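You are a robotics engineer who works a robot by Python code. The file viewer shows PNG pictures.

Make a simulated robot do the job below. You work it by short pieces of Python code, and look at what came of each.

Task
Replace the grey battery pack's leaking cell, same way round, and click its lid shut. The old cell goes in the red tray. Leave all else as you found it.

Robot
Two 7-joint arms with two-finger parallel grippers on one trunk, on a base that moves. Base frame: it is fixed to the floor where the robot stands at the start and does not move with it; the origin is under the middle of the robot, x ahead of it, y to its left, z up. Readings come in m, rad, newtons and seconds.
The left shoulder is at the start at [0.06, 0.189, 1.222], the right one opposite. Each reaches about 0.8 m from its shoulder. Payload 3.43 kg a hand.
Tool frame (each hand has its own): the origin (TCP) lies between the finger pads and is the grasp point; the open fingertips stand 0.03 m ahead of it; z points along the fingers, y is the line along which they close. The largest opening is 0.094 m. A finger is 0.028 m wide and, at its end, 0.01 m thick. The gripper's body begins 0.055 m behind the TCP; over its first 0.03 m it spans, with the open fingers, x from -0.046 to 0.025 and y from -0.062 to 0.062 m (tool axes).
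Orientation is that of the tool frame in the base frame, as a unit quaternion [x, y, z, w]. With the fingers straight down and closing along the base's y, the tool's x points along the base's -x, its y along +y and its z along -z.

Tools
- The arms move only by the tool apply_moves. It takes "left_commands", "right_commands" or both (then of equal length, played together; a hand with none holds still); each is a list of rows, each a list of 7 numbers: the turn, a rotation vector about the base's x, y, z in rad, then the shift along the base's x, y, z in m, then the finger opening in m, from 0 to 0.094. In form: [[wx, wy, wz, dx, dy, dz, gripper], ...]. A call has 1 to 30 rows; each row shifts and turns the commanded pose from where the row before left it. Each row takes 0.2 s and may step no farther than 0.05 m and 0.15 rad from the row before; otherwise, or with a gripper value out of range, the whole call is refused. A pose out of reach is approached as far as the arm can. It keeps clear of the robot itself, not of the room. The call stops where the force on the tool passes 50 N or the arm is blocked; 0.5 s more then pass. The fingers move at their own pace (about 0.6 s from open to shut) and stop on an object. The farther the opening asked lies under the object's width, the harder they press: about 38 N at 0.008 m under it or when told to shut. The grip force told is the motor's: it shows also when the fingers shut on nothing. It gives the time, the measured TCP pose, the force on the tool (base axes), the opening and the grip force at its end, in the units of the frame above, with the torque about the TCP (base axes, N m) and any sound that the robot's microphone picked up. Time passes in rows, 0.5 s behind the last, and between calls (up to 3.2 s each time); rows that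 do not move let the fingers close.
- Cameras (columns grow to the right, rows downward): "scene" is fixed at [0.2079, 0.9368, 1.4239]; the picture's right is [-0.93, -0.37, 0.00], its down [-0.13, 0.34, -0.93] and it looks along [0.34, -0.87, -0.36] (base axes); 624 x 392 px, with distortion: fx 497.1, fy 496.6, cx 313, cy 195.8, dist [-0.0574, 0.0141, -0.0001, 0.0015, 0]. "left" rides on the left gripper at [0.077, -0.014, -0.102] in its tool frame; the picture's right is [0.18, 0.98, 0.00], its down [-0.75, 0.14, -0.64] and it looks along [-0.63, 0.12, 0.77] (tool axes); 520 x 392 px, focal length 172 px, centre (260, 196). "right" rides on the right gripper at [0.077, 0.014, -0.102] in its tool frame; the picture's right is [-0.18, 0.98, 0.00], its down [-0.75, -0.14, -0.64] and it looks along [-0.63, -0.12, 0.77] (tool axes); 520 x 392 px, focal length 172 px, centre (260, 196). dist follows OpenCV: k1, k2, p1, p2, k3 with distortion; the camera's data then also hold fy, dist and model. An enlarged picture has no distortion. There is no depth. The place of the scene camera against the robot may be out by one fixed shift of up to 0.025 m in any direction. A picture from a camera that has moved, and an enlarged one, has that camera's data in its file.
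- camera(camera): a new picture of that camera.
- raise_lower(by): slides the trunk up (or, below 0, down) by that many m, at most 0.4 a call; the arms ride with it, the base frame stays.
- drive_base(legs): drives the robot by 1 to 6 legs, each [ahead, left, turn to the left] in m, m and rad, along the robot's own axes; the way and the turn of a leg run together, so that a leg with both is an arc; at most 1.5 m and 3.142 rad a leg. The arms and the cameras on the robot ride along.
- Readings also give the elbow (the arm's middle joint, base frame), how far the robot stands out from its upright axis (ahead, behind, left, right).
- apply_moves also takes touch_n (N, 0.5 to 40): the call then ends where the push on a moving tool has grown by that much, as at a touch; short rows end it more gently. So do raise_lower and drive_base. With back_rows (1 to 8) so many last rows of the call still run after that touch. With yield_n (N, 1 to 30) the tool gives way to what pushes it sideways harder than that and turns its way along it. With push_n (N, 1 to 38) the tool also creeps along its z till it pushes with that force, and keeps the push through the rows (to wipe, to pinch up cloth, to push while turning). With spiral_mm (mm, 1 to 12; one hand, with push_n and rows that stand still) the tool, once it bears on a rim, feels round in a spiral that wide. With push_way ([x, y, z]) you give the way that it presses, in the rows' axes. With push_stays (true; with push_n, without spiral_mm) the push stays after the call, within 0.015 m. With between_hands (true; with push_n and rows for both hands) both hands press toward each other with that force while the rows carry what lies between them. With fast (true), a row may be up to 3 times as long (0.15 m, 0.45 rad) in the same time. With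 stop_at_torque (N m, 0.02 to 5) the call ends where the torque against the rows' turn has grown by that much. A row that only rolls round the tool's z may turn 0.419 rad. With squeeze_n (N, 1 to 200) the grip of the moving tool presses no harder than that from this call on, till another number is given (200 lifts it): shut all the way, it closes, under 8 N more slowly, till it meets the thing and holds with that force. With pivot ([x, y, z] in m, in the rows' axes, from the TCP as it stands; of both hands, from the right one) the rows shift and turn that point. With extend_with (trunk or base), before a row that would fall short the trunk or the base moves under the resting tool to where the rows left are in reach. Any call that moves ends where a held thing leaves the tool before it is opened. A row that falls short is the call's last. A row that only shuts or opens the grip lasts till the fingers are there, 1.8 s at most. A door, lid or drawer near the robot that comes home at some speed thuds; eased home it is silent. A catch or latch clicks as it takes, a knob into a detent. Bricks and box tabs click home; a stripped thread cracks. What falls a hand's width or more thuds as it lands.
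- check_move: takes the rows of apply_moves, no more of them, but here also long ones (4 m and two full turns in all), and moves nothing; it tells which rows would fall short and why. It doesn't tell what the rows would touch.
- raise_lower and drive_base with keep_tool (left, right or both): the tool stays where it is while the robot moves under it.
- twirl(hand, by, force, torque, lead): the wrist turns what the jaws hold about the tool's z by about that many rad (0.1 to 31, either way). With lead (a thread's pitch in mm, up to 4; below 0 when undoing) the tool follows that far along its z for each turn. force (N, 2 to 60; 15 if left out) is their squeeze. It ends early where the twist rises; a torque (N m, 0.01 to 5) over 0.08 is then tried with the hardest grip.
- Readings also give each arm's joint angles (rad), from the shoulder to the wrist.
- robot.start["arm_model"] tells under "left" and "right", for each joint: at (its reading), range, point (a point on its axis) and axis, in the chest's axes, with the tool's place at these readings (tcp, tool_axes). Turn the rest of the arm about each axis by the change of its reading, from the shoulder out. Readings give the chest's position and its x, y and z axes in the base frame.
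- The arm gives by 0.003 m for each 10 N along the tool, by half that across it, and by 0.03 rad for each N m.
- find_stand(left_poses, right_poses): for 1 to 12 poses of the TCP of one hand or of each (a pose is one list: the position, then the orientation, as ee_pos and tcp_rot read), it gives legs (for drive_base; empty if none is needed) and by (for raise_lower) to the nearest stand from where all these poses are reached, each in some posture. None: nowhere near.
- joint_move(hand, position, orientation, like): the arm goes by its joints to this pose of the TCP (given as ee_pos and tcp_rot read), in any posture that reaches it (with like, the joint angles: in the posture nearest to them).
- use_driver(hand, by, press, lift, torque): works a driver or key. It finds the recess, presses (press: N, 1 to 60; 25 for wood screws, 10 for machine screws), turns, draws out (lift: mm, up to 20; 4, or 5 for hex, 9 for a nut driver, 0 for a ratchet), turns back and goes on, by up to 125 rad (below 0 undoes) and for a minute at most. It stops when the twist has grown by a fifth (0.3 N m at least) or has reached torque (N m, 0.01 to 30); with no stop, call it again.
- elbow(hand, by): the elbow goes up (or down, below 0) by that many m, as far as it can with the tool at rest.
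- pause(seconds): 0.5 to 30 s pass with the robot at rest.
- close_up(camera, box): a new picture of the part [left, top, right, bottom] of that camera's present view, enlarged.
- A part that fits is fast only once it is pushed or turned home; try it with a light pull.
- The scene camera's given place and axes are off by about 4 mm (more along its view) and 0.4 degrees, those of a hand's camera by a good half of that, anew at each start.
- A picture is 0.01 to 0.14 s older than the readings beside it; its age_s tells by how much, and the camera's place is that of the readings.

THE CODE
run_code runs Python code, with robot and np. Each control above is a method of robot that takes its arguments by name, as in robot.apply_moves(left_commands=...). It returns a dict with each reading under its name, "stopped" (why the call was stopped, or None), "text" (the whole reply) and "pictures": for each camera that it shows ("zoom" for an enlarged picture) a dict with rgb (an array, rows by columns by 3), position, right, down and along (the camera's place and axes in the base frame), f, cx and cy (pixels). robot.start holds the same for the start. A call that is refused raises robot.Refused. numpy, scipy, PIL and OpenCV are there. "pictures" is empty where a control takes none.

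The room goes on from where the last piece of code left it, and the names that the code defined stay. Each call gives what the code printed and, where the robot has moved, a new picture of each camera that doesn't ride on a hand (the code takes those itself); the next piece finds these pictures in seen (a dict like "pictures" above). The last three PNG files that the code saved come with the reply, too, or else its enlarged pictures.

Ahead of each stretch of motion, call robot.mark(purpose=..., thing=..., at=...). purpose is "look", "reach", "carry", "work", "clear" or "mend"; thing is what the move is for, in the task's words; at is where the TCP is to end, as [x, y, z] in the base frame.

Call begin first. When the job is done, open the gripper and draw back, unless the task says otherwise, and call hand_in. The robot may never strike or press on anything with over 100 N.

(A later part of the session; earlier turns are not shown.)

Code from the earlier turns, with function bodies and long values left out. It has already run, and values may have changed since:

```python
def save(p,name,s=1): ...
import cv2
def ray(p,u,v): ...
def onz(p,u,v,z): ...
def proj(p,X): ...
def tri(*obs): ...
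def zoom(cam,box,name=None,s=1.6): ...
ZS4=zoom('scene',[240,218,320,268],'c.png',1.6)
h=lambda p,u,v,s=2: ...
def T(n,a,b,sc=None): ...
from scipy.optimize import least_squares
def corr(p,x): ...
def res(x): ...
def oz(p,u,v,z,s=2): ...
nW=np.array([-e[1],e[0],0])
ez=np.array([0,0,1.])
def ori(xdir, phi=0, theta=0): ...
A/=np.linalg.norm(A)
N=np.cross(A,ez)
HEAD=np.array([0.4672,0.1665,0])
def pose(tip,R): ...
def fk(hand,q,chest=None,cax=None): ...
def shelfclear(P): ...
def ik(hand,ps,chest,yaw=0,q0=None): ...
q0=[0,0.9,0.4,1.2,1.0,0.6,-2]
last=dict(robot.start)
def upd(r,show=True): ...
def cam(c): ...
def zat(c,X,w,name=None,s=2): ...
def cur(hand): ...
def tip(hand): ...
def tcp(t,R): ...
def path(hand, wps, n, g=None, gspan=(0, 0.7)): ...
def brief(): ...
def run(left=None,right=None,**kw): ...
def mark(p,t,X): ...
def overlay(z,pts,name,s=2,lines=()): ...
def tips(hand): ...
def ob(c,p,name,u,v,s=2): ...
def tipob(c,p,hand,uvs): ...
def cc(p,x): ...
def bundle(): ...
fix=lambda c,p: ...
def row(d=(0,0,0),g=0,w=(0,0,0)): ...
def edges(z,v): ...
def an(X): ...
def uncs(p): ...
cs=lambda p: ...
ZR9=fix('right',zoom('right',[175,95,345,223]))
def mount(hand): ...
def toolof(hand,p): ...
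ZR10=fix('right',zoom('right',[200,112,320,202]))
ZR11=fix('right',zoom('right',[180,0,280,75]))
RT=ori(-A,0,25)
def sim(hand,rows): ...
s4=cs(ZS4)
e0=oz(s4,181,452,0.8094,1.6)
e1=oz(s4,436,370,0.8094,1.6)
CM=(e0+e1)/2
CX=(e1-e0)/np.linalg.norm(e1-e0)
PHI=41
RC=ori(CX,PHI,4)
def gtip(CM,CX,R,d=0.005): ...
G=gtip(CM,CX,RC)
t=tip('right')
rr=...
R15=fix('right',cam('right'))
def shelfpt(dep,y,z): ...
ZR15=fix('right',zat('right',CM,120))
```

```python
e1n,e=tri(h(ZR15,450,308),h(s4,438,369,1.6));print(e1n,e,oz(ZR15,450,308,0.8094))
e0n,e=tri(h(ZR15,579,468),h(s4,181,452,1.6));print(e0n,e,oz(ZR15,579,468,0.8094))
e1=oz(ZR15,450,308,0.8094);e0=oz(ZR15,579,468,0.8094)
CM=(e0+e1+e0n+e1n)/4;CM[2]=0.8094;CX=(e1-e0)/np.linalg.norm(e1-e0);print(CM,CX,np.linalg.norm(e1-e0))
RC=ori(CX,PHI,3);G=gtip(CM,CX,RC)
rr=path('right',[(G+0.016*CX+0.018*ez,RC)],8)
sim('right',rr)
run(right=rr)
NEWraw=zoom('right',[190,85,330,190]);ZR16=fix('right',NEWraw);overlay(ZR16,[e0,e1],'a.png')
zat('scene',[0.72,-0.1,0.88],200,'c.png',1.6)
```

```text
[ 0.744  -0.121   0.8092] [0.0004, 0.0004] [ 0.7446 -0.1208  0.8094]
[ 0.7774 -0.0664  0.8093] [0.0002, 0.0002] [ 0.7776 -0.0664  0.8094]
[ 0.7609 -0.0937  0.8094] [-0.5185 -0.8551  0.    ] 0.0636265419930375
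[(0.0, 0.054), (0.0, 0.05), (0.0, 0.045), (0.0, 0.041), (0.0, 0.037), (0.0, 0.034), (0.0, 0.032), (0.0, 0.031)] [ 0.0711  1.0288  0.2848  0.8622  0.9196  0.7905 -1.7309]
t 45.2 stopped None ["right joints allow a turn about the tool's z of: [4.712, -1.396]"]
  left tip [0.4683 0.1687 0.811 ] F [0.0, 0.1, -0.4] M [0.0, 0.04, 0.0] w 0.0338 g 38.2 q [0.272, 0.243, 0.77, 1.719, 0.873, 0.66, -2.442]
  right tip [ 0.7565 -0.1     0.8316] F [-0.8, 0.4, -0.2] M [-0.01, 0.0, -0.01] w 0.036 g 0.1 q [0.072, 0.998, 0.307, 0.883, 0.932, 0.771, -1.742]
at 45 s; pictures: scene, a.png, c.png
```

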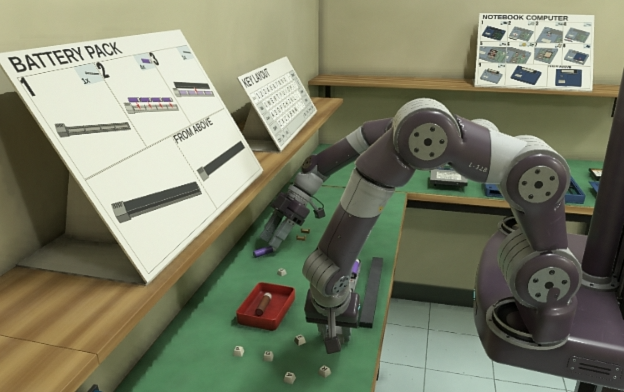

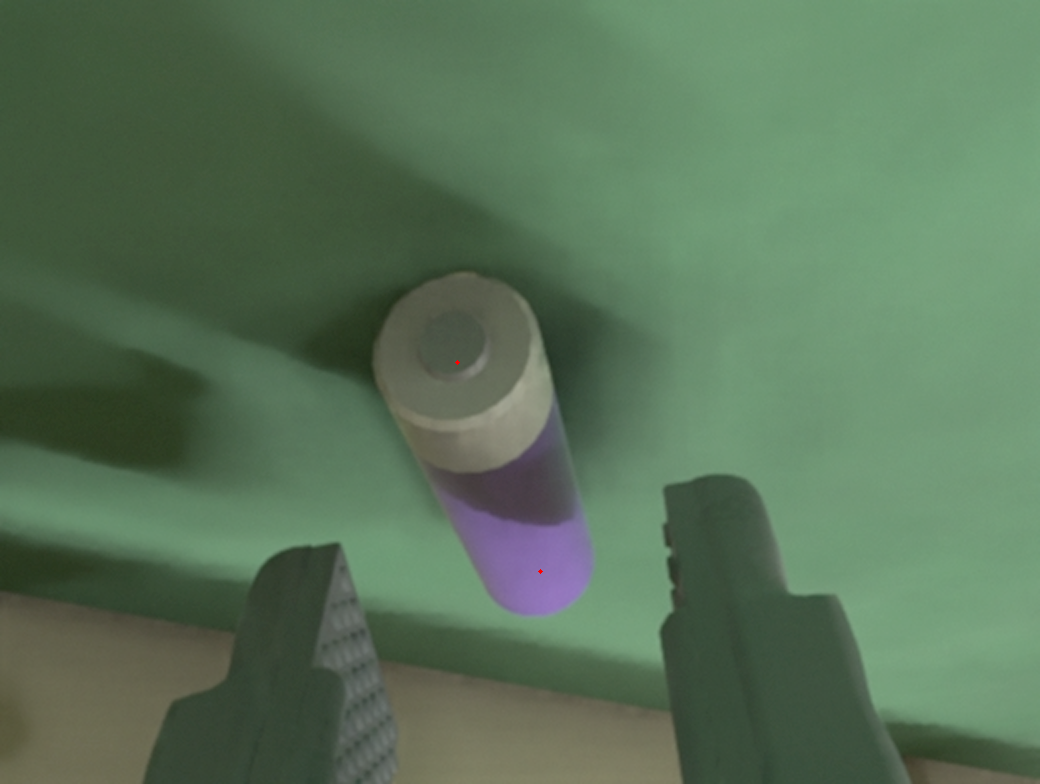

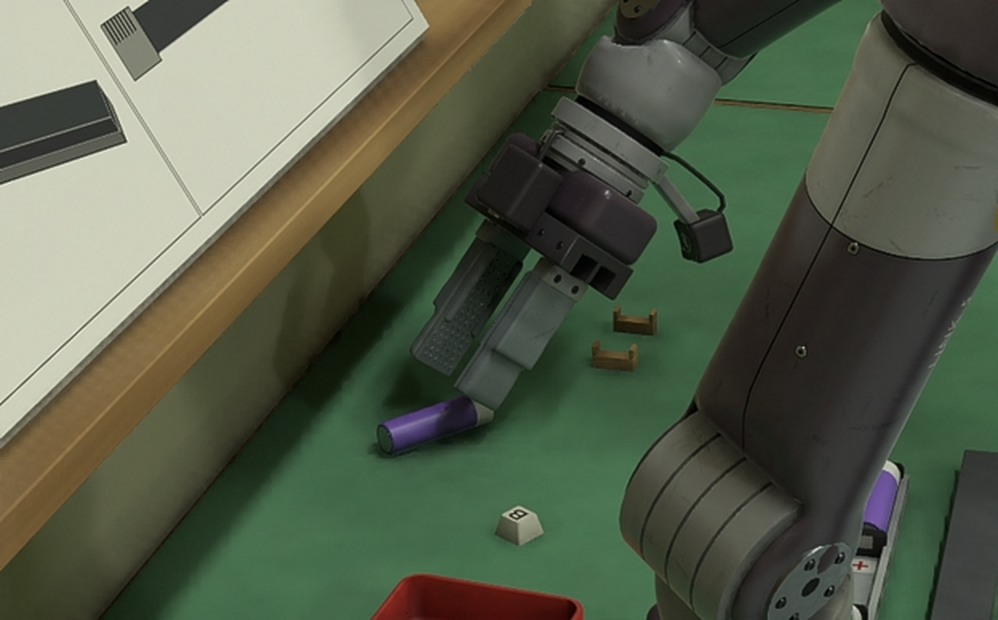

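```python
d=-0.016*CX-0.018*ez
run(right=[row(d*f,0.028) for f in(0.2,0.3,0.25,0.15,0.1)],touch_n=6)
NEW2=zoom('right',[205,115,305,190]);overlay(fix('right',NEW2),[e0,e1],'a.png')
from scipy.spatial import ConvexHull
def toolcam(raw,hand='right'):
    o,M=mount(hand);q=dict(raw);q['position']=o;q['right'],q['down'],q['along']=M.T;return fix(hand,q)
def circ(c,ax,r,n=72):
    u=np.cross(ax,[0.3,0.9,0.1]);u/=np.linalg.norm(u);v=np.cross(ax,u);t=np.linspace(0,2*np.pi,n,endpoint=False)
    return c+r*(np.outer(np.cos(t),u)+np.outer(np.sin(t),v))
def projn(p,X):
    d=X-p['position'];z=d@p['along'];return np.c_[p['cx']+p['f']*(d@p['right'])/z,p['cy']+p['f']*(d@p['down'])/z]
def purple(p,S=4):
    im=cv2.resize(p['rgb'].astype('float32'),None,fx=S,fy=S,interpolation=cv2.INTER_CUBIC)
    m=((im[...,2]-im[...,1])/(im[...,2]+im[...,1]+1)>0.07).astype('uint8')
    cs_,_=cv2.findContours(m,cv2.RETR_EXTERNAL,cv2.CHAIN_APPROX_NONE)
    return [(c[:,0,:]+.5)/S-.5 for c in sorted(cs_,key=cv2.contourArea,reverse=True) if cv2.contourArea(c)>3000]
RAD=0.009;LP=0.052
def celld(p,pts,b,ax,r,Lp):
    # b: centre of the band edge circle; ax: toward the plus end
    D=p['along']+np.outer((pts[:,0]-p['cx'])/p['f'],p['right'])+np.outer((pts[:,1]-p['cy'])/p['f'],p['down'])
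    n=np.cross(D,ax);n/=np.linalg.norm(n,axis=1)[:,None];o=p['position']
    out=[]
    w=b-o;perp=np.linalg.norm(w-ax*(w@ax));Dp=np.linalg.norm(D-np.outer(D@ax,ax),axis=1)
    out.append((abs(n@w)-r)/perp*Dp*p['f'])
    for c in(b,b-Lp*ax):
        poly=projn(p,circ(c,ax,r,180)).astype('float64')
        a=poly;e=np.roll(poly,-1,0)-poly;rel=pts[:,None,:]-a[None];t=np.clip((rel*e).sum(2)/(e*e).sum(1),0,1)
        out.append(np.linalg.norm(rel-t[...,None]*e,axis=2).min(1))
    out=np.array(out);i=abs(out).argmin(0);return out[i,np.arange(len(i))]
def fitcell(p,pts,b0,ax0,freeL=False,name=None,axw=0.0):
    pts=pts[::6];ax0=np.array(ax0)/np.linalg.norm(ax0)
    def un(x):
        ax=ax0+x[3:6];return b0+x[:3],ax/np.linalg.norm(ax),RAD,LP+(x[6] if freeL else 0)
    f=lambda x:np.r_[celld(p,pts,*un(x)),x[3:6]*(1+axw),x[6]]
    x=np.zeros(7)
    for fs in(6,2,0.5): x=least_squares(f,x,loss='cauchy',f_scale=fs,x_scale=[.001]*3+[.01]*3+[.001],diff_step=None).x
    b,ax,r,L=un(x);e=abs(celld(p,pts,b,ax,r,L))
    print('fit b',b,'ax',ax,'L',round(L,4),'med',round(np.median(e),2),'inl',round((e<0.7).mean(),2))
    if name: overlay(p,list(circ(b,ax,r,30))+list(circ(b-L*ax,ax,r,30)),name)
    return b,ax,L
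tcm=toolcam(NEW2);pp,R=cur('right')
b,ax,L=fitcell(tcm,purple(tcm)[0],R.inv().apply(e1-0.011*CX-pp),R.inv().apply(CX),True,'b.png')
cor=np.array([0.014,0,0.03]);print('corner rel to band centre (world axes: along, z)',R.apply(cor-b)@CX,R.apply(cor-b)[2],R.apply(ax))
```

```text
t 46.7 stopped None ["right joints allow a turn about the tool's z of: [4.712, -1.396]"]
  left tip [0.4683 0.1687 0.811 ] F [0.0, -0.7, 0.8] M [0.0, -0.04, -0.04] w 0.0338 g 38.3 q [0.272, 0.243, 0.77, 1.719, 0.873, 0.66, -2.442]
  right tip [ 0.7655 -0.0854  0.8139] F [-0.5, 0.9, -0.4] M [0.0, 0.02, -0.02] w 0.0276 g 0.1 q [0.045, 1.086, 0.274, 0.812, 0.92, 0.771, -1.71]
fit b [ 0.0201 -0.0127  0.0624] ax [ 0.9773 -0.1816 -0.109 ] L 0.0515 med 1.13 inl 0.4
corner rel to band centre (world axes: along, z) 0.01653929394812411 0.027809999394199907 [-0.2414 -0.8023 -0.5459]
at 47 s; pictures: scene, a.png, b.png
```

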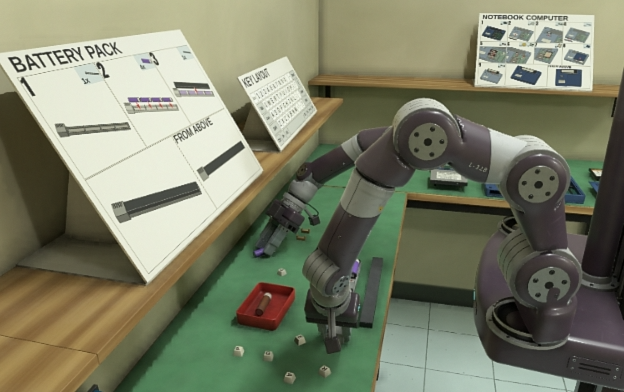

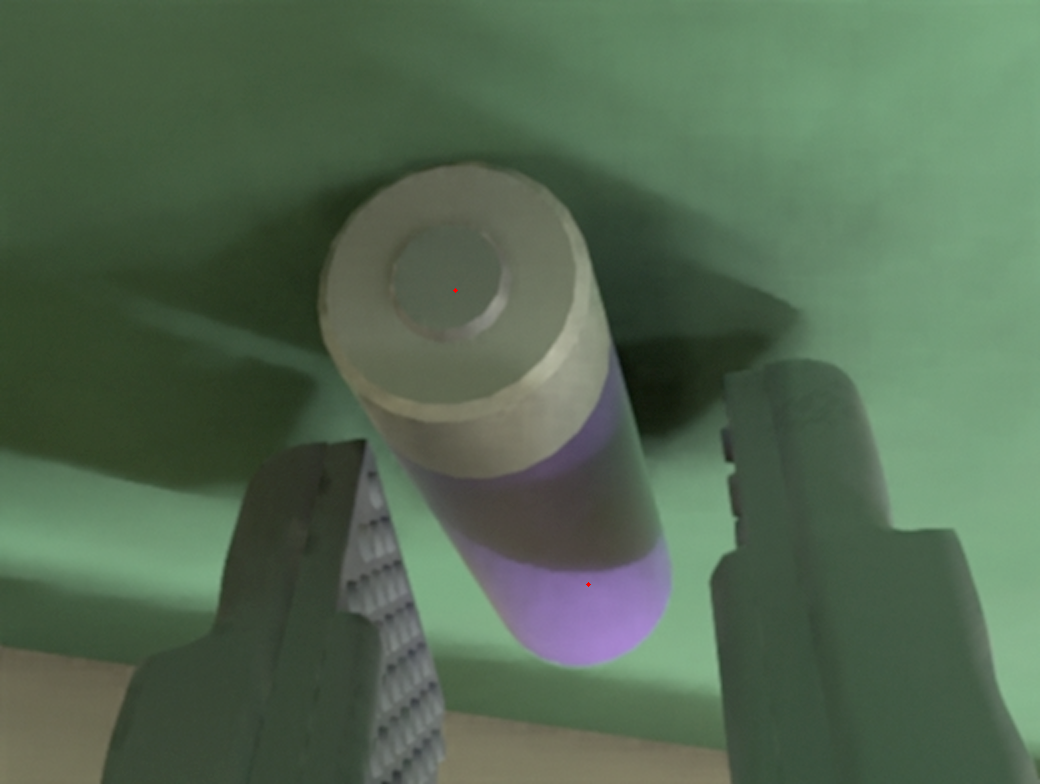

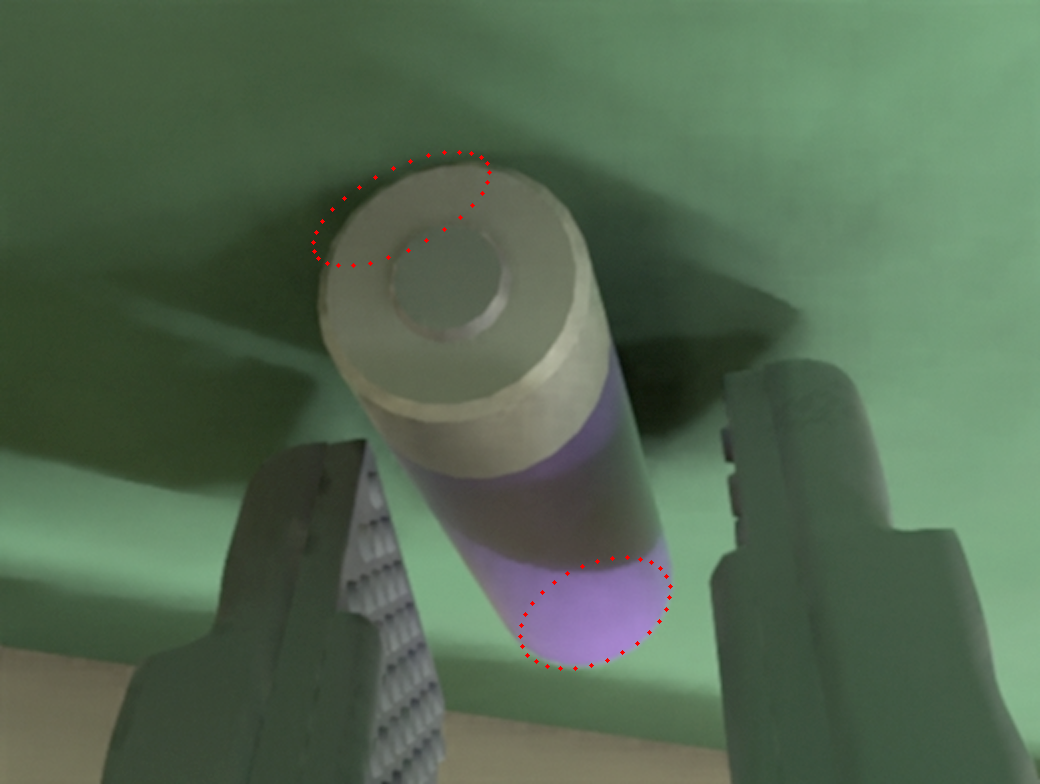

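```python
pp,R=toolof('right',NEW2);z=fix('right',NEW2)
E1t=R.inv().apply(oz(z,451,285,0.8094)-pp);E0t=R.inv().apply(oz(z,583,582,0.8094)-pp);print(E1t,E0t)
dy=float(np.clip((E1t[1]+E0t[1])/2,-0.002,0.002));print(dy)
run(right=[row(dy*R.apply([0,1,0]),0.028)]+[row(g=0)]*4)
NEW3=zoom('right',[205,115,305,190]);overlay(NEW3,[],'a.png')
GRASP=[cur('right'),toolof('right',NEW3)]
print([(g[1]*RC.inv()).as_rotvec() for g in GRASP],[g[0] for g in GRASP])
ZS17=zat('scene',CM+0.01*ez,70,'b.png',1.6)
```

```text
[ 0.034  -0.0013  0.0068] [-0.0142 -0.0016  0.0482]
-0.001497291082905259
t 47.9 stopped None ["right joints allow a turn about the tool's z of: [4.712, -1.396]"]
  left tip [0.4683 0.1687 0.811 ] F [0.2, 0.2, 0.1] M [-0.02, -0.03, -0.06] w 0.0338 g 37.8 q [0.272, 0.243, 0.77, 1.719, 0.873, 0.66, -2.442]
  right tip [ 0.7659 -0.0873  0.8139] F [-0.1, 0.4, -0.4] M [0.0, 0.01, -0.02] w 0.0166 g 38.1 q [0.047, 1.096, 0.267, 0.803, 0.913, 0.777, -1.703]
[array([-0.0048,  0.0023,  0.0001]), array([-0.0061, -0.0001,  0.0012])] [array([ 0.7547, -0.1034,  0.8366]), array([ 0.754 , -0.1027,  0.8366])]
at 48 s; pictures: scene, a.png, b.png
```

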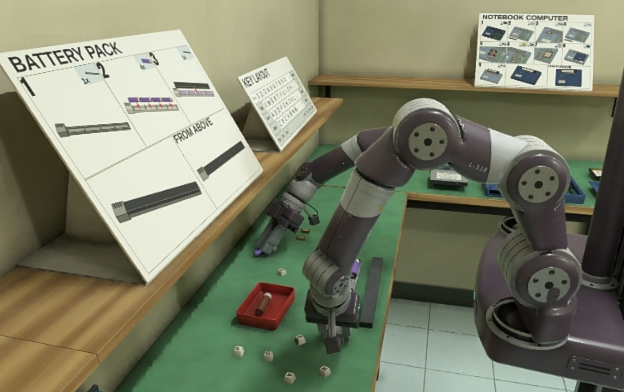

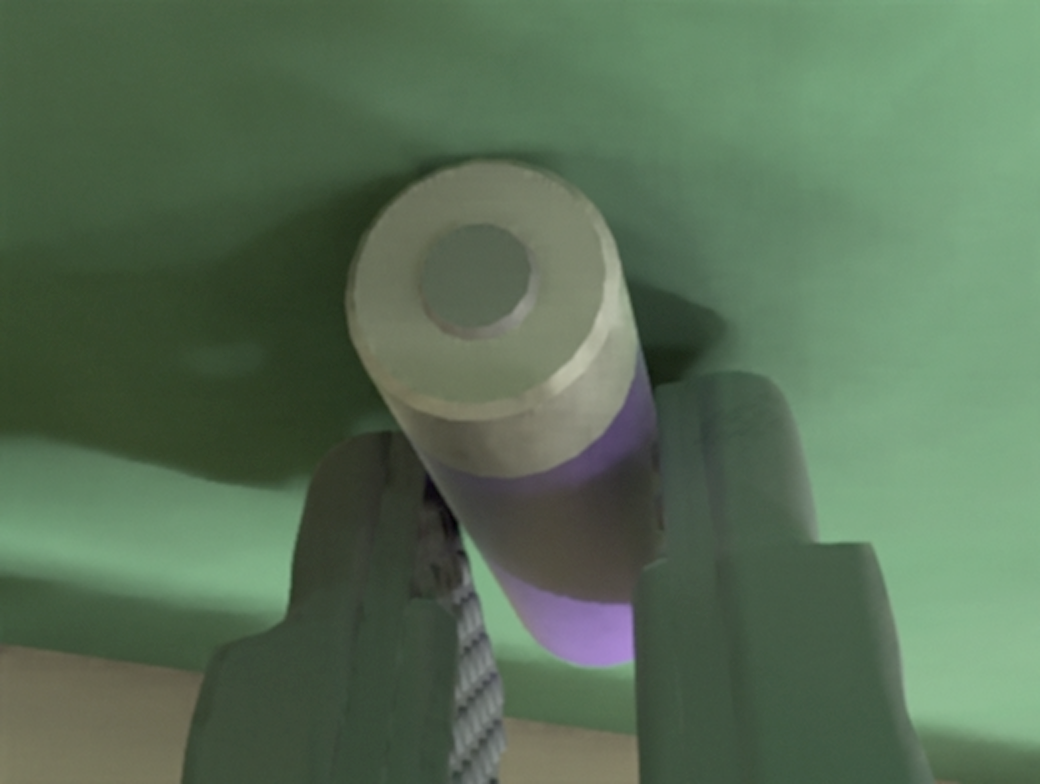

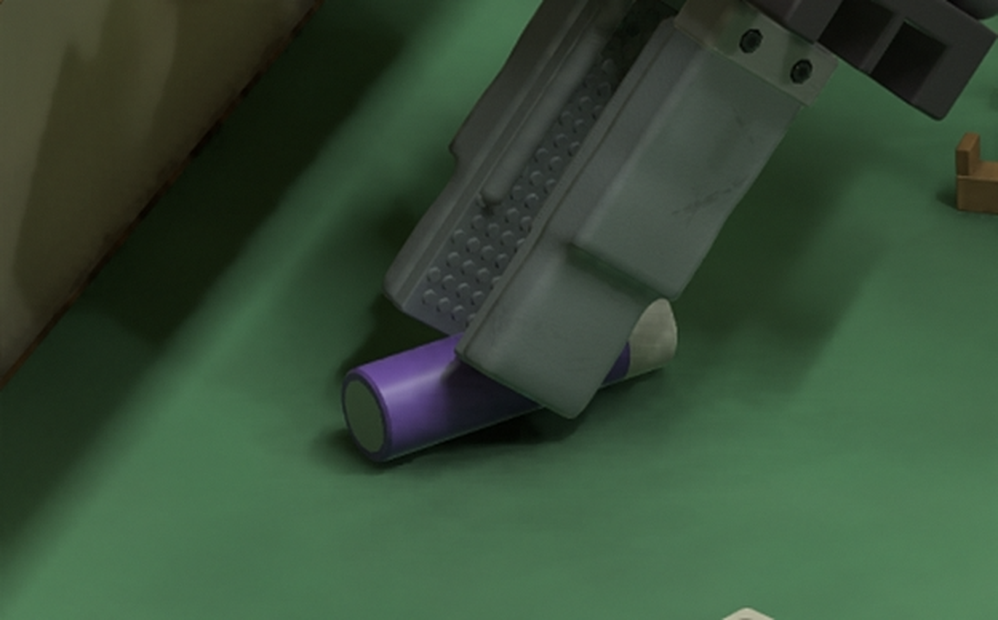

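```python
RB=ori(-A,40.7,0);CMt=np.array([0.0099,0,0.0275])
def tipfor(c,R): return c-R.apply(CMt-[0,0,0.03])
BAY=HEAD-0.1905*A-0.0002*N
mark('carry','new cell to its bay',tcp(tipfor(BAY+0.815*ez,RB),RB))
t=tip('right')
rr=path('right',[(t+0.014*ez-0.008*N,RC),([0.68,-0.075,0.853],ori([-0.3,-0.95],41,3)),(tipfor(BAY+0.025*N+0.85*ez,RB),RB),(tipfor(BAY+0.836*ez,RB),RB)],16)
print(robot.check_move(right_commands=rr)['text']);sim('right',rr)
run(right=rr)
NEW4=zoom('right',[205,105,305,180]);overlay(NEW4,[],'a.png')
NEW4w=zoom('right',[150,0,400,190]);overlay(NEW4w,[],'b.png')
ZS18=zat('scene',BAY+0.83*ez,70,'c.png',1.6)
```

```text
every row is in reach
[(0.0, 0.034), (0.0, 0.031), (0.0, 0.03), (0.0, 0.03), (0.0, 0.032), (0.0, 0.037), (0.0, 0.042), (0.0, 0.045), (0.07, 0.047), (0.41, 0.052), (0.59, 0.058), (0.56, 0.065), (0.35, 0.074), (0.0, 0.083), (0.0, 0.099), (0.0, 0.111)] [-0.0615  0.8604 -0.1689  2.0115  1.0311  0.8559 -2.5464]
t 51.5 stopped None ["right joints allow a turn about the tool's z of: [5.411, -0.524]"]
  left tip [0.4682 0.1688 0.811 ] F [-0.5, -0.4, 0.1] M [0.02, 0.01, 0.01] w 0.0338 g 37.7 q [0.271, 0.244, 0.77, 1.717, 0.871, 0.66, -2.438]
  right tip [ 0.4975 -0.0113  0.8397] F [-0.5, -0.5, -0.1] M [-0.02, 0.01, -0.01] w 0.0166 g 38.5 q [-0.063, 0.522, 0.482, 1.635, 1.0, 0.89, -2.484]
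at 52 s; pictures: scene, a.png, b.png, c.png
```

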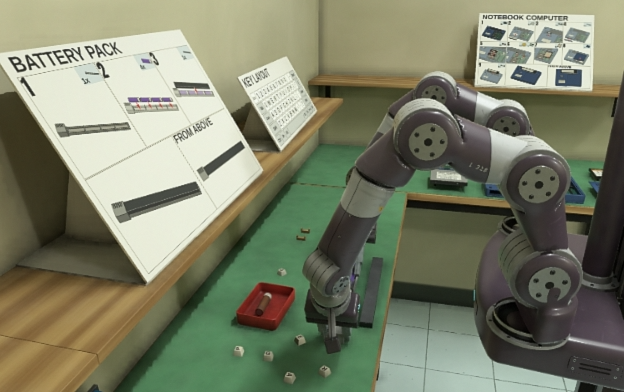

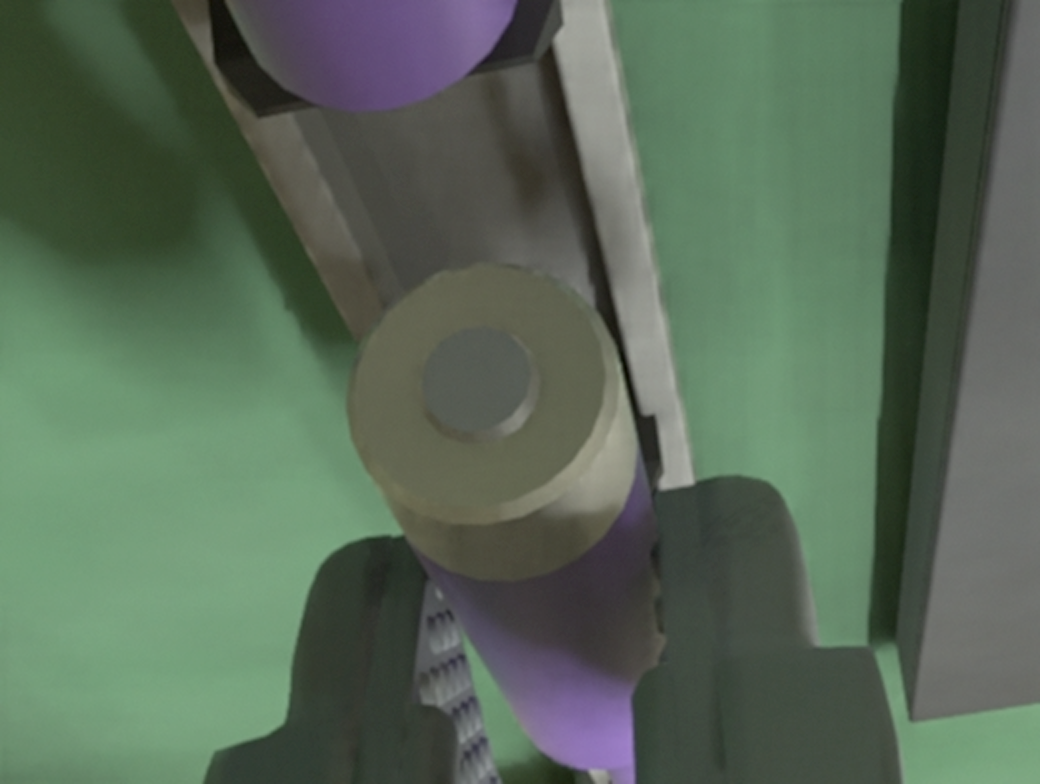

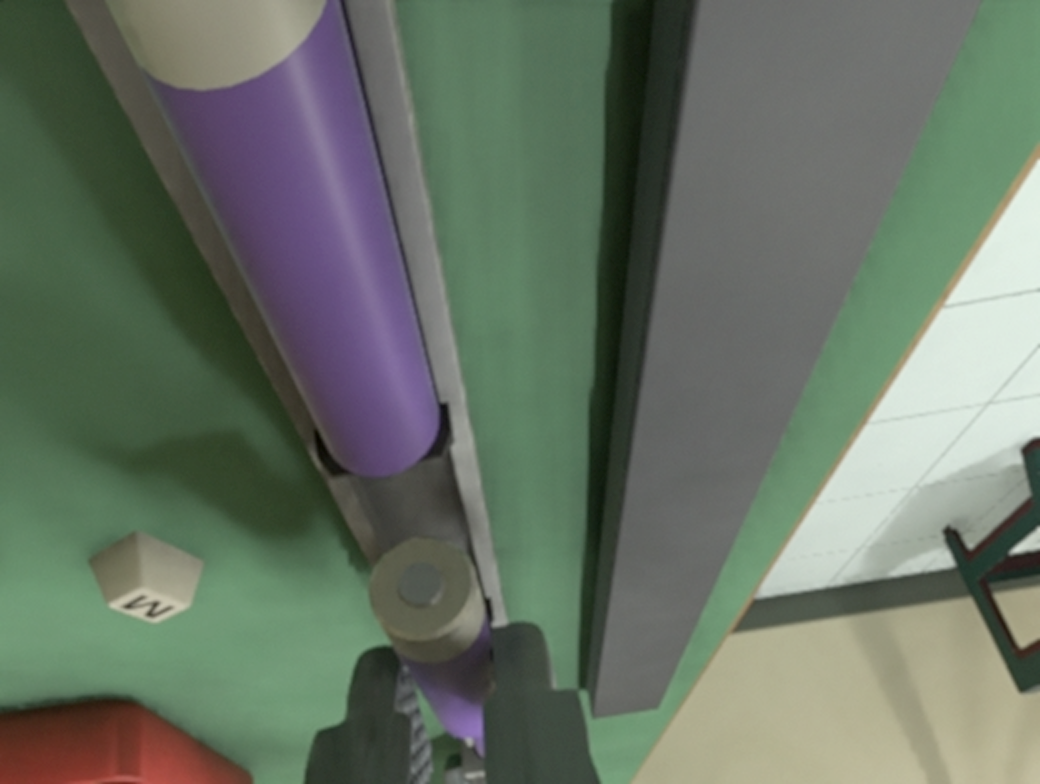

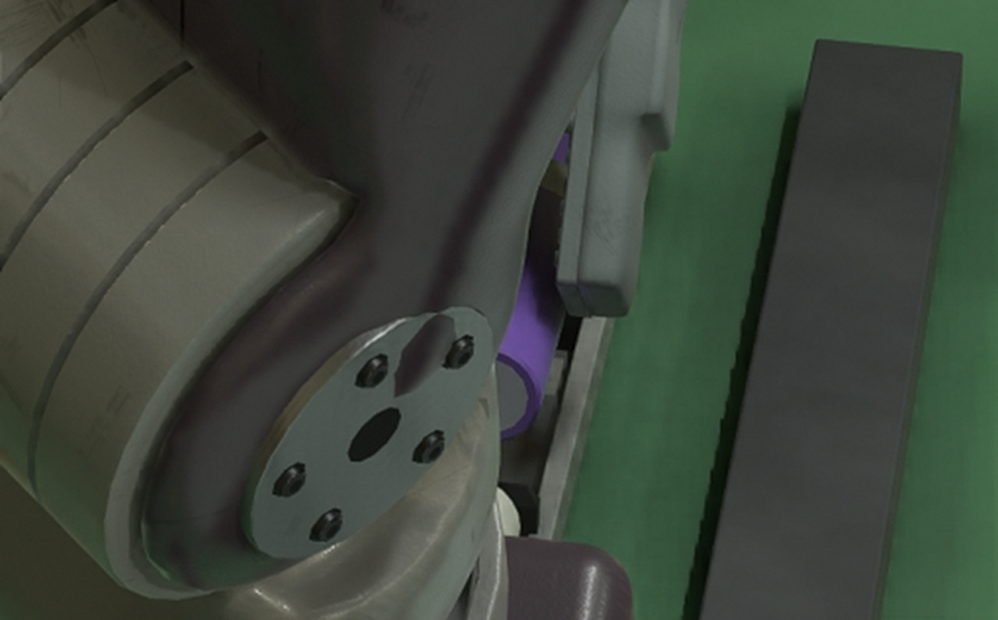

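```python
from scipy.ndimage import map_coordinates,gaussian_filter
def snap(p,pts,nrm,w=4):
    im=np.stack([gaussian_filter(p['rgb'][...,k].astype(float),0.7) for k in range(3)]);im=255*(im/255)**1.0
    ts=np.arange(-w,w+.01,0.1);out=[];st_=[]
    for q,n in zip(pts,nrm):
        f=lambda o:np.stack([map_coordinates(im[k],[q[1]+(ts+o)*n[1],q[0]+(ts+o)*n[0]],order=1,mode='nearest') for k in range(3)])
        g=np.linalg.norm(f(0.8)-f(-0.8),axis=0);i=g.argmax();m=(abs(ts-ts[i])<2)&(g>0.6*g[i]);t=(ts[m]*(g[m]-0.6*g[i])).sum()/(g[m]-0.6*g[i]).sum()
        out.append(q+t*n);st_.append(g[i])
    return np.array(out),np.array(st_)
def trace(p,poly,w=2.5,step=2.0):
    from scipy.interpolate import CubicSpline
    P=(np.array(poly,float)+.5)/2-.5;s=np.r_[0,np.cumsum(np.linalg.norm(np.diff(P,axis=0),axis=1))]
    f=CubicSpline(s,P);t=np.arange(0,s[-1],step);d=f(t,1);d/=np.linalg.norm(d,axis=1)[:,None]
    return snap(p,f(t),np.c_[-d[:,1],d[:,0]],w)[0]
def rays(p,pts): return p['along']+np.outer((pts[:,0]-p['cx'])/p['f'],p['right'])+np.outer((pts[:,1]-p['cy'])/p['f'],p['down'])
def rside(p,pts,b,ax,r):
    n=np.cross(rays(p,pts),ax);n/=np.linalg.norm(n,axis=1)[:,None];return abs(n@(b-p['position']))-r
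def rcirc(p,pts,c,ax,r):
    D=rays(p,pts);D/=np.linalg.norm(D,axis=1)[:,None];X=p['position']+D*(((c-p['position'])@ax)/(D@ax))[:,None]
    return (np.linalg.norm(X-c,axis=1)-r)*abs(D@ax)
def fit2(p,sides,band,far,b0,ax0,L=None,name=None):
    S=np.vstack([trace(p,s) for s in sides]);B=trace(p,band);F=trace(p,far)
    def un(x):
        ax=ax0+x[3:6];return b0+x[:3],ax/np.linalg.norm(ax),(L if L else 0.052+x[6])
    def f(x):
        b,ax,l=un(x);return np.r_[np.r_[rside(p,S,b,ax,RAD),rcirc(p,B,b,ax,RAD),rcirc(p,F,b-l*ax,ax,RAD)]*1e4,x[3:7]*0.1]
    s=least_squares(f,np.zeros(7),loss='soft_l1',f_scale=0.5,x_scale=[.001]*3+[.01]*3+[.001]);b,ax,l=un(s.x)
    print('b',b,'ax',ax,'L',round(l,4),'rms mm',round(np.sqrt(np.mean(s.fun**2))/10,3))
    if name: overlay(p,list(circ(b,ax,RAD,30))+list(circ(b-l*ax,ax,RAD,30)),name)
    return b,ax,l
pp,R=cur('right');ti=lambda X:R.inv().apply(X-pp);ax0=R.inv().apply(-A)
b4,ax4,L4_=fit2(toolcam(NEW4w),[[(156,92),(235,265),(318,435)],[(345,20),(392,210),(438,395)]],[(152,75),(180,87),(210,89),(250,80),(290,57),(315,28),(325,5)],[(330,456),(350,471),(380,477),(410,466),(432,446),(439,425)],ti(BAY-0.091*A+0.812*ez),ax0,None,'a.png')
bn,axn,Ln=fit2(toolcam(NEW4),[[(372,482),(400,527),],[(450,605),(490,671),(528,735)],[(624,375),(638,440),(648,490)]],[(425,555),(460,574),(500,582),(545,575),(590,549),(620,512),(636,472)],[(538,746),(560,762),(590,770),(615,769),(630,764)],ti(BAY-0.021*A+0.836*ez),ax0,None,'b.png')
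bn2,axn2,_=fit2(toolcam(NEW4),[[(372,482),(400,527),],[(450,605),(490,671),(528,735)],[(624,375),(638,440),(648,490)]],[(425,555),(460,574),(500,582),(545,575),(590,549),(620,512),(636,472)],[(538,746),(560,762),(590,770),(615,769),(630,764)],bn,axn,L4_)
W=lambda v:np.array([R.apply(v)@A,R.apply(v)@N,R.apply(v)[2]])
print('cell4',an(pp+R.apply(b4)),W(ax4));print('new-4',W(bn-b4),W(axn));print('new-4',W(bn2-b4),W(axn2))
# before the grip, fully visible
bq,axq,Lq=fit2(toolcam(NEW2),[[(345,380),(400,460),(460,550),(515,633)],[(597,280),(615,345),(640,445),(666,545)]],[(410,460),(445,474),(485,478),(530,467),(570,438),(595,405),(608,370)],[(522,641),(545,659),(580,666),(620,657),(650,633),(668,600)],bn,axn)
print('pre-grip',W(bq-b4),W(axq))
# pitch from the earlier view
for nm,p,poly in(('4',ZR11,[(412,400),(480,377),(560,354),(630,337),(680,333)]),('3',ZR10,[(398,266),(440,274),(490,266),(535,247),(558,230)]),('2',ZR9,[(525,653),(550,657),(580,650),(603,632)])):
    pts=trace(p,poly);zc=an(pp+R.apply(b4))[2];out=[]
    for D in rays(p,pts):
        o=an(p['position'])-[0,-0.0002,zc];d=np.array([D@A,D@N,D[2]]);a_=d[1:]@d[1:];b_=o[1:]@d[1:];c_=o[1:]@o[1:]-RAD**2
        if b_*b_>a_*c_: out.append(o[0]+d[0]*(-b_-np.sqrt(b_*b_-a_*c_))/a_)
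    print(nm,np.median(out))
```

```text
b [ 0.0941 -0.0019 -0.014 ] ax [ 0.8088 -0.026  -0.5875] L 0.0465 rms mm 0.131
b [0.0253 0.0003 0.0149] ax [ 0.7514  0.0084 -0.6598] L 0.0544 rms mm 0.058
b [0.0247 0.0002 0.0156] ax [ 0.7815 -0.0107 -0.6238] L 0.0465 rms mm 0.066
cell4 [-0.2802  0.0012  0.811 ] [-0.9958  0.0249 -0.0883]
new-4 [ 0.0709 -0.0021  0.0235] [-0.9999 -0.0095  0.004 ]
new-4 [ 0.0718 -0.002   0.0233] [-0.999   0.0096 -0.043 ]
b [ 0.0256 -0.0016  0.0149] ax [ 0.7462  0.0095 -0.6656] L 0.0557 rms mm 0.084
pre-grip [ 0.0707 -0.0002  0.0233] [-0.9999 -0.0106  0.0117]
4 -0.2808309820828737
3 -0.21222510979137416
2 -0.14369377875851297
at 52 s; pictures: a.png, b.png
```

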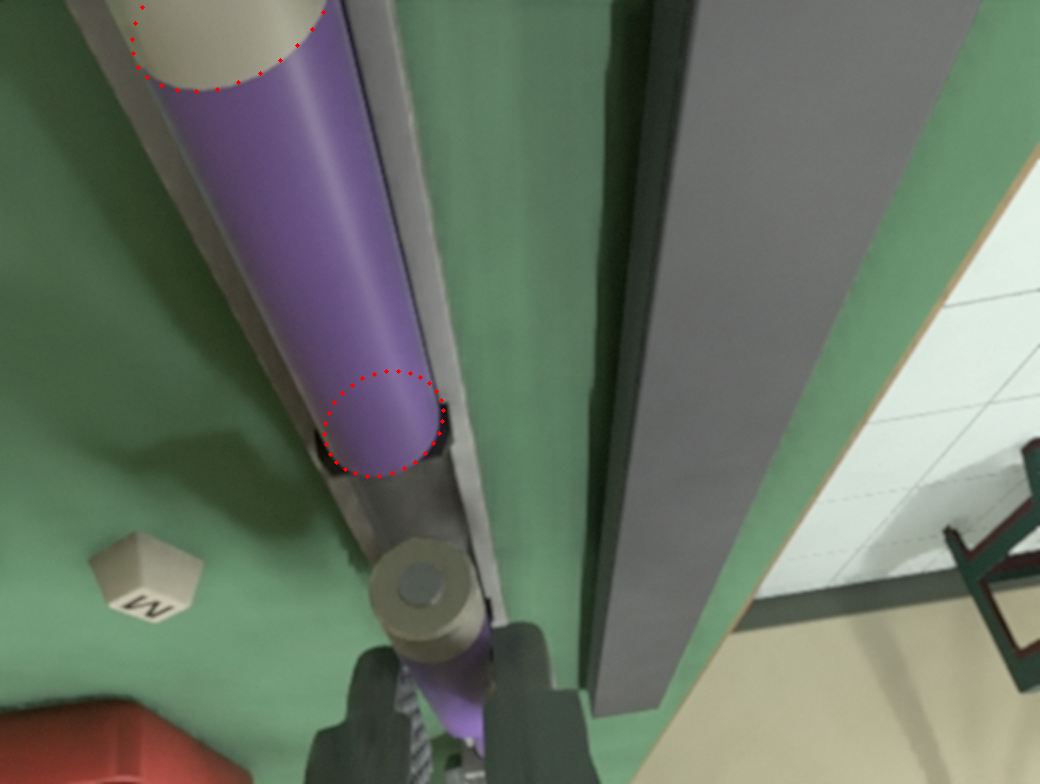

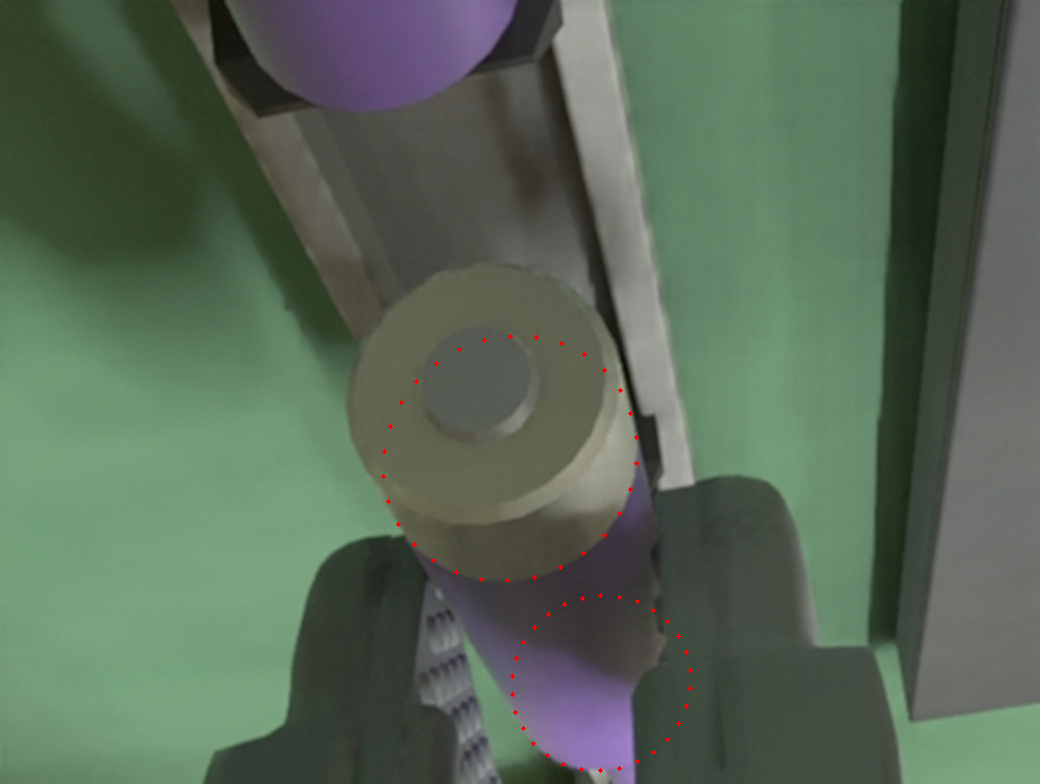

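```python
Za4=zoom('right',[160,0,260,75]);overlay(Za4,[],'a.png')
Zb4=zoom('right',[200,75,290,143]);overlay(Zb4,[],'b.png')
Zl4=zoom('left',[205,165,295,233]);overlay(Zl4,[],'c.png')
```

```text
at 52 s; pictures: a.png, b.png, c.png
```

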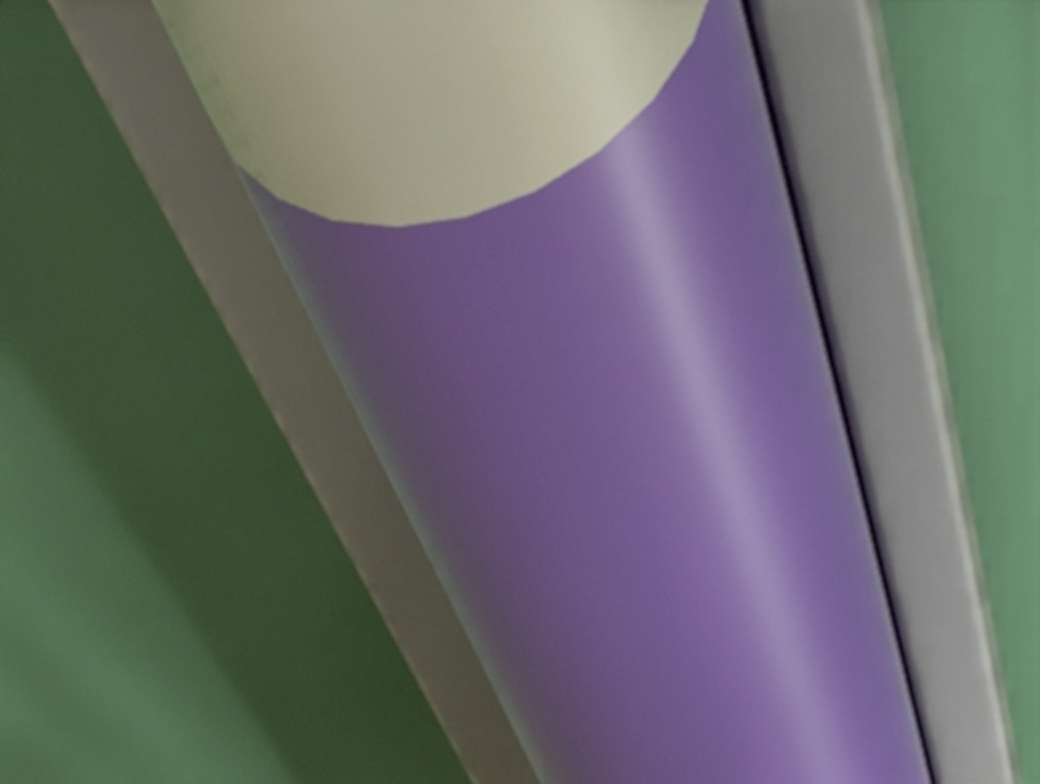

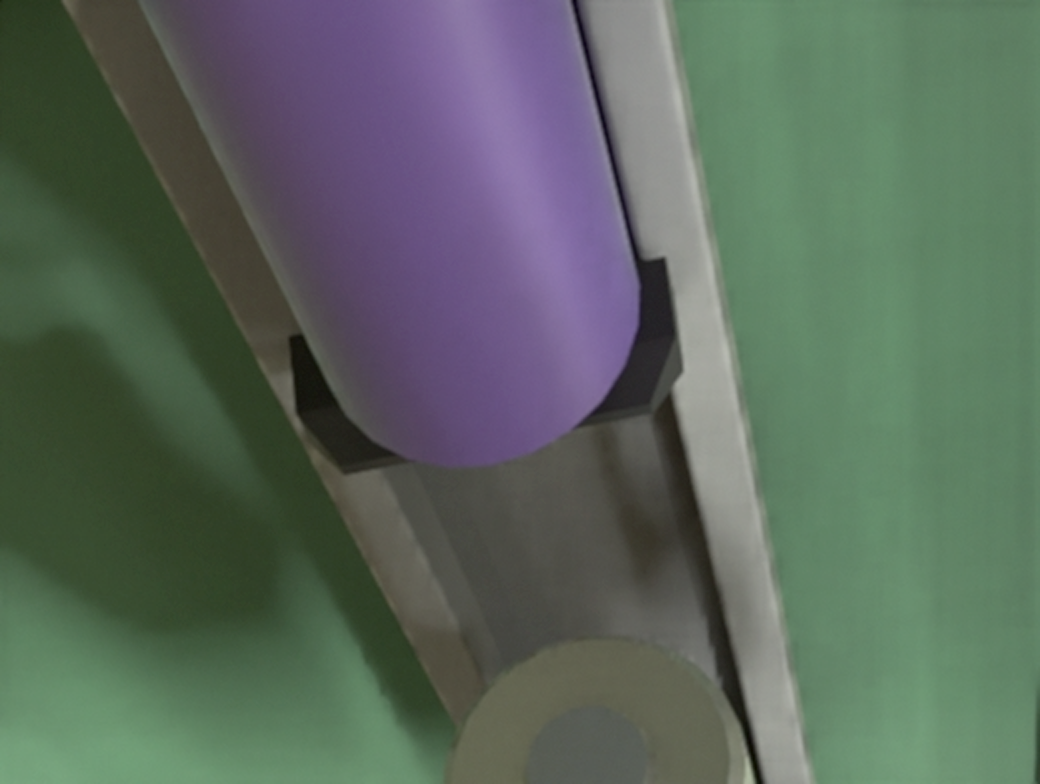

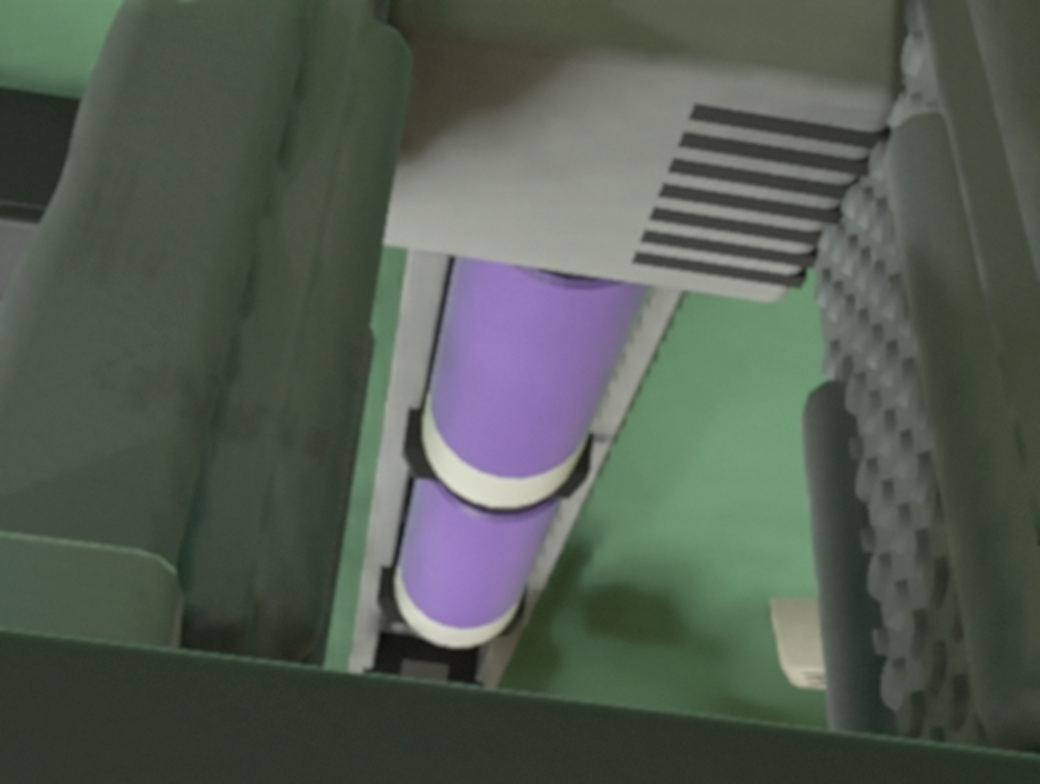

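```python
px=lambda L:(np.array(L,float)+.5)/2-.5
pa,pb=toolcam(Za4),toolcam(Zb4)
Sa=px([(152,0),(233,160),(388,476),(543,783),(741,0),(834,392),(927,783)]);Sb=px([(139,0),(225,177),(323,378),(571,0),(634,265)])
Ba=px([(276,198),(330,220),(398,227),(468,216),(537,190),(600,151),(655,100),(694,41)])
Fb=trace(pb,[(345,414),(380,447),(425,463),(470,467),(520,458),(570,432),(610,390),(632,348),(640,305)])
def un(x):
    ax=ax0+x[3:6];return b4+x[:3],ax/np.linalg.norm(ax),0.054+x[6]
def f(x):
    b,ax,l=un(x);return np.r_[np.r_[rside(pa,Sa,b,ax,RAD)*3,rside(pb,Sb,b,ax,RAD)*3,rcirc(pa,Ba,b,ax,RAD)*2,rcirc(pb,Fb,b-l*ax,ax,RAD)*.5]*1e4,x[3:7]*0.1]
s=least_squares(f,np.zeros(7),x_scale=[.001]*3+[.01]*3+[.001]);b4n,ax4,l4=un(s.x)
print(an(pp+R.apply(b4n)),W(ax4),l4,np.sqrt(np.mean(s.fun**2))/10)
tgt=b4n-0.0686*ax4;print('new - target',W(bn-tgt),W(axn))
print('pre-grip',W(bq-tgt))
# divider corners on the rim plane
pw=fix('right',Zb4);pw2=fix('right',NEW4);zc=toolof('right',Zb4);z4=(zc[0]+zc[1].apply(b4n));print(an(z4))
for z in(0.809,0.810):print(z,an(oz(pw,289,336,z)),an(oz(pw,666,257,z)),an(oz(pw2,655,414,z)),an(oz(pw,62,0,z)),an(oz(pw,664,0,z)),an(oz(pw2,690,470,z)))
print('new',an(zc[0]+zc[1].apply(bn)),an(zc[0]+zc[1].apply(bn-Ln*axn)))
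```

```text
[-0.281   0.001   0.8112] [-0.9999 -0.0008 -0.0101] 0.051372146330730416 0.057888344416215765
new - target [ 0.0031 -0.0019  0.0226] [-0.9999 -0.0095  0.004 ]
pre-grip [ 0.0028 -0.0001  0.0224]
[-0.2809  0.0009  0.8112]
0.809 [-0.2278  0.0123  0.809 ] [-0.2277 -0.0096  0.809 ] [-0.1586 -0.0093  0.809 ] [-0.2513  0.0146  0.809 ] [-0.2442 -0.0121  0.809 ] [-0.144  -0.0117  0.809 ]
0.81 [-0.229   0.0119  0.81  ] [-0.229  -0.0097  0.81  ] [-0.1607 -0.0094  0.81  ] [-0.2522  0.0142  0.81  ] [-0.2452 -0.0122  0.81  ] [-0.1462 -0.0117  0.81  ]
new [-0.2092 -0.0009  0.8345] [-0.1548 -0.0003  0.8343]
at 52 s; pictures: none, as the robot has not moved
```

```python
d=-0.0031*A+0.0017*N
run(right=[row(d*0.6-0.0025*ez,0),row(d*0.4-0.0025*ez,0)])
Za5=zoom('right',[160,0,260,75]);Zb5=zoom('right',[205,85,305,160])
bp=b4n-R.inv().apply(d-0.005*ez)
overlay(toolcam(Za5),list(circ(bp,ax4,RAD,40)),'a.png')
overlay(toolcam(Zb5),list(circ(bp-l4*ax4,ax4,RAD,40)),'b.png')
```

```text
t 52.2 stopped None ["right joints allow a turn about the tool's z of: [5.411, -0.524]"]
  left tip [0.4683 0.1689 0.811 ] F [-0.2, 0.1, 0.5] M [-0.02, 0.01, -0.02] w 0.0338 g 38.5 q [0.272, 0.244, 0.77, 1.717, 0.871, 0.66, -2.44]
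  right tip [ 0.5015 -0.0133  0.8371] F [0.1, 0.1, -0.8] M [-0.01, -0.07, -0.03] w 0.0166 g 37.8 q [-0.054, 0.539, 0.48, 1.62, 0.993, 0.895, -2.487]
at 52 s; pictures: scene, a.png, b.png
```

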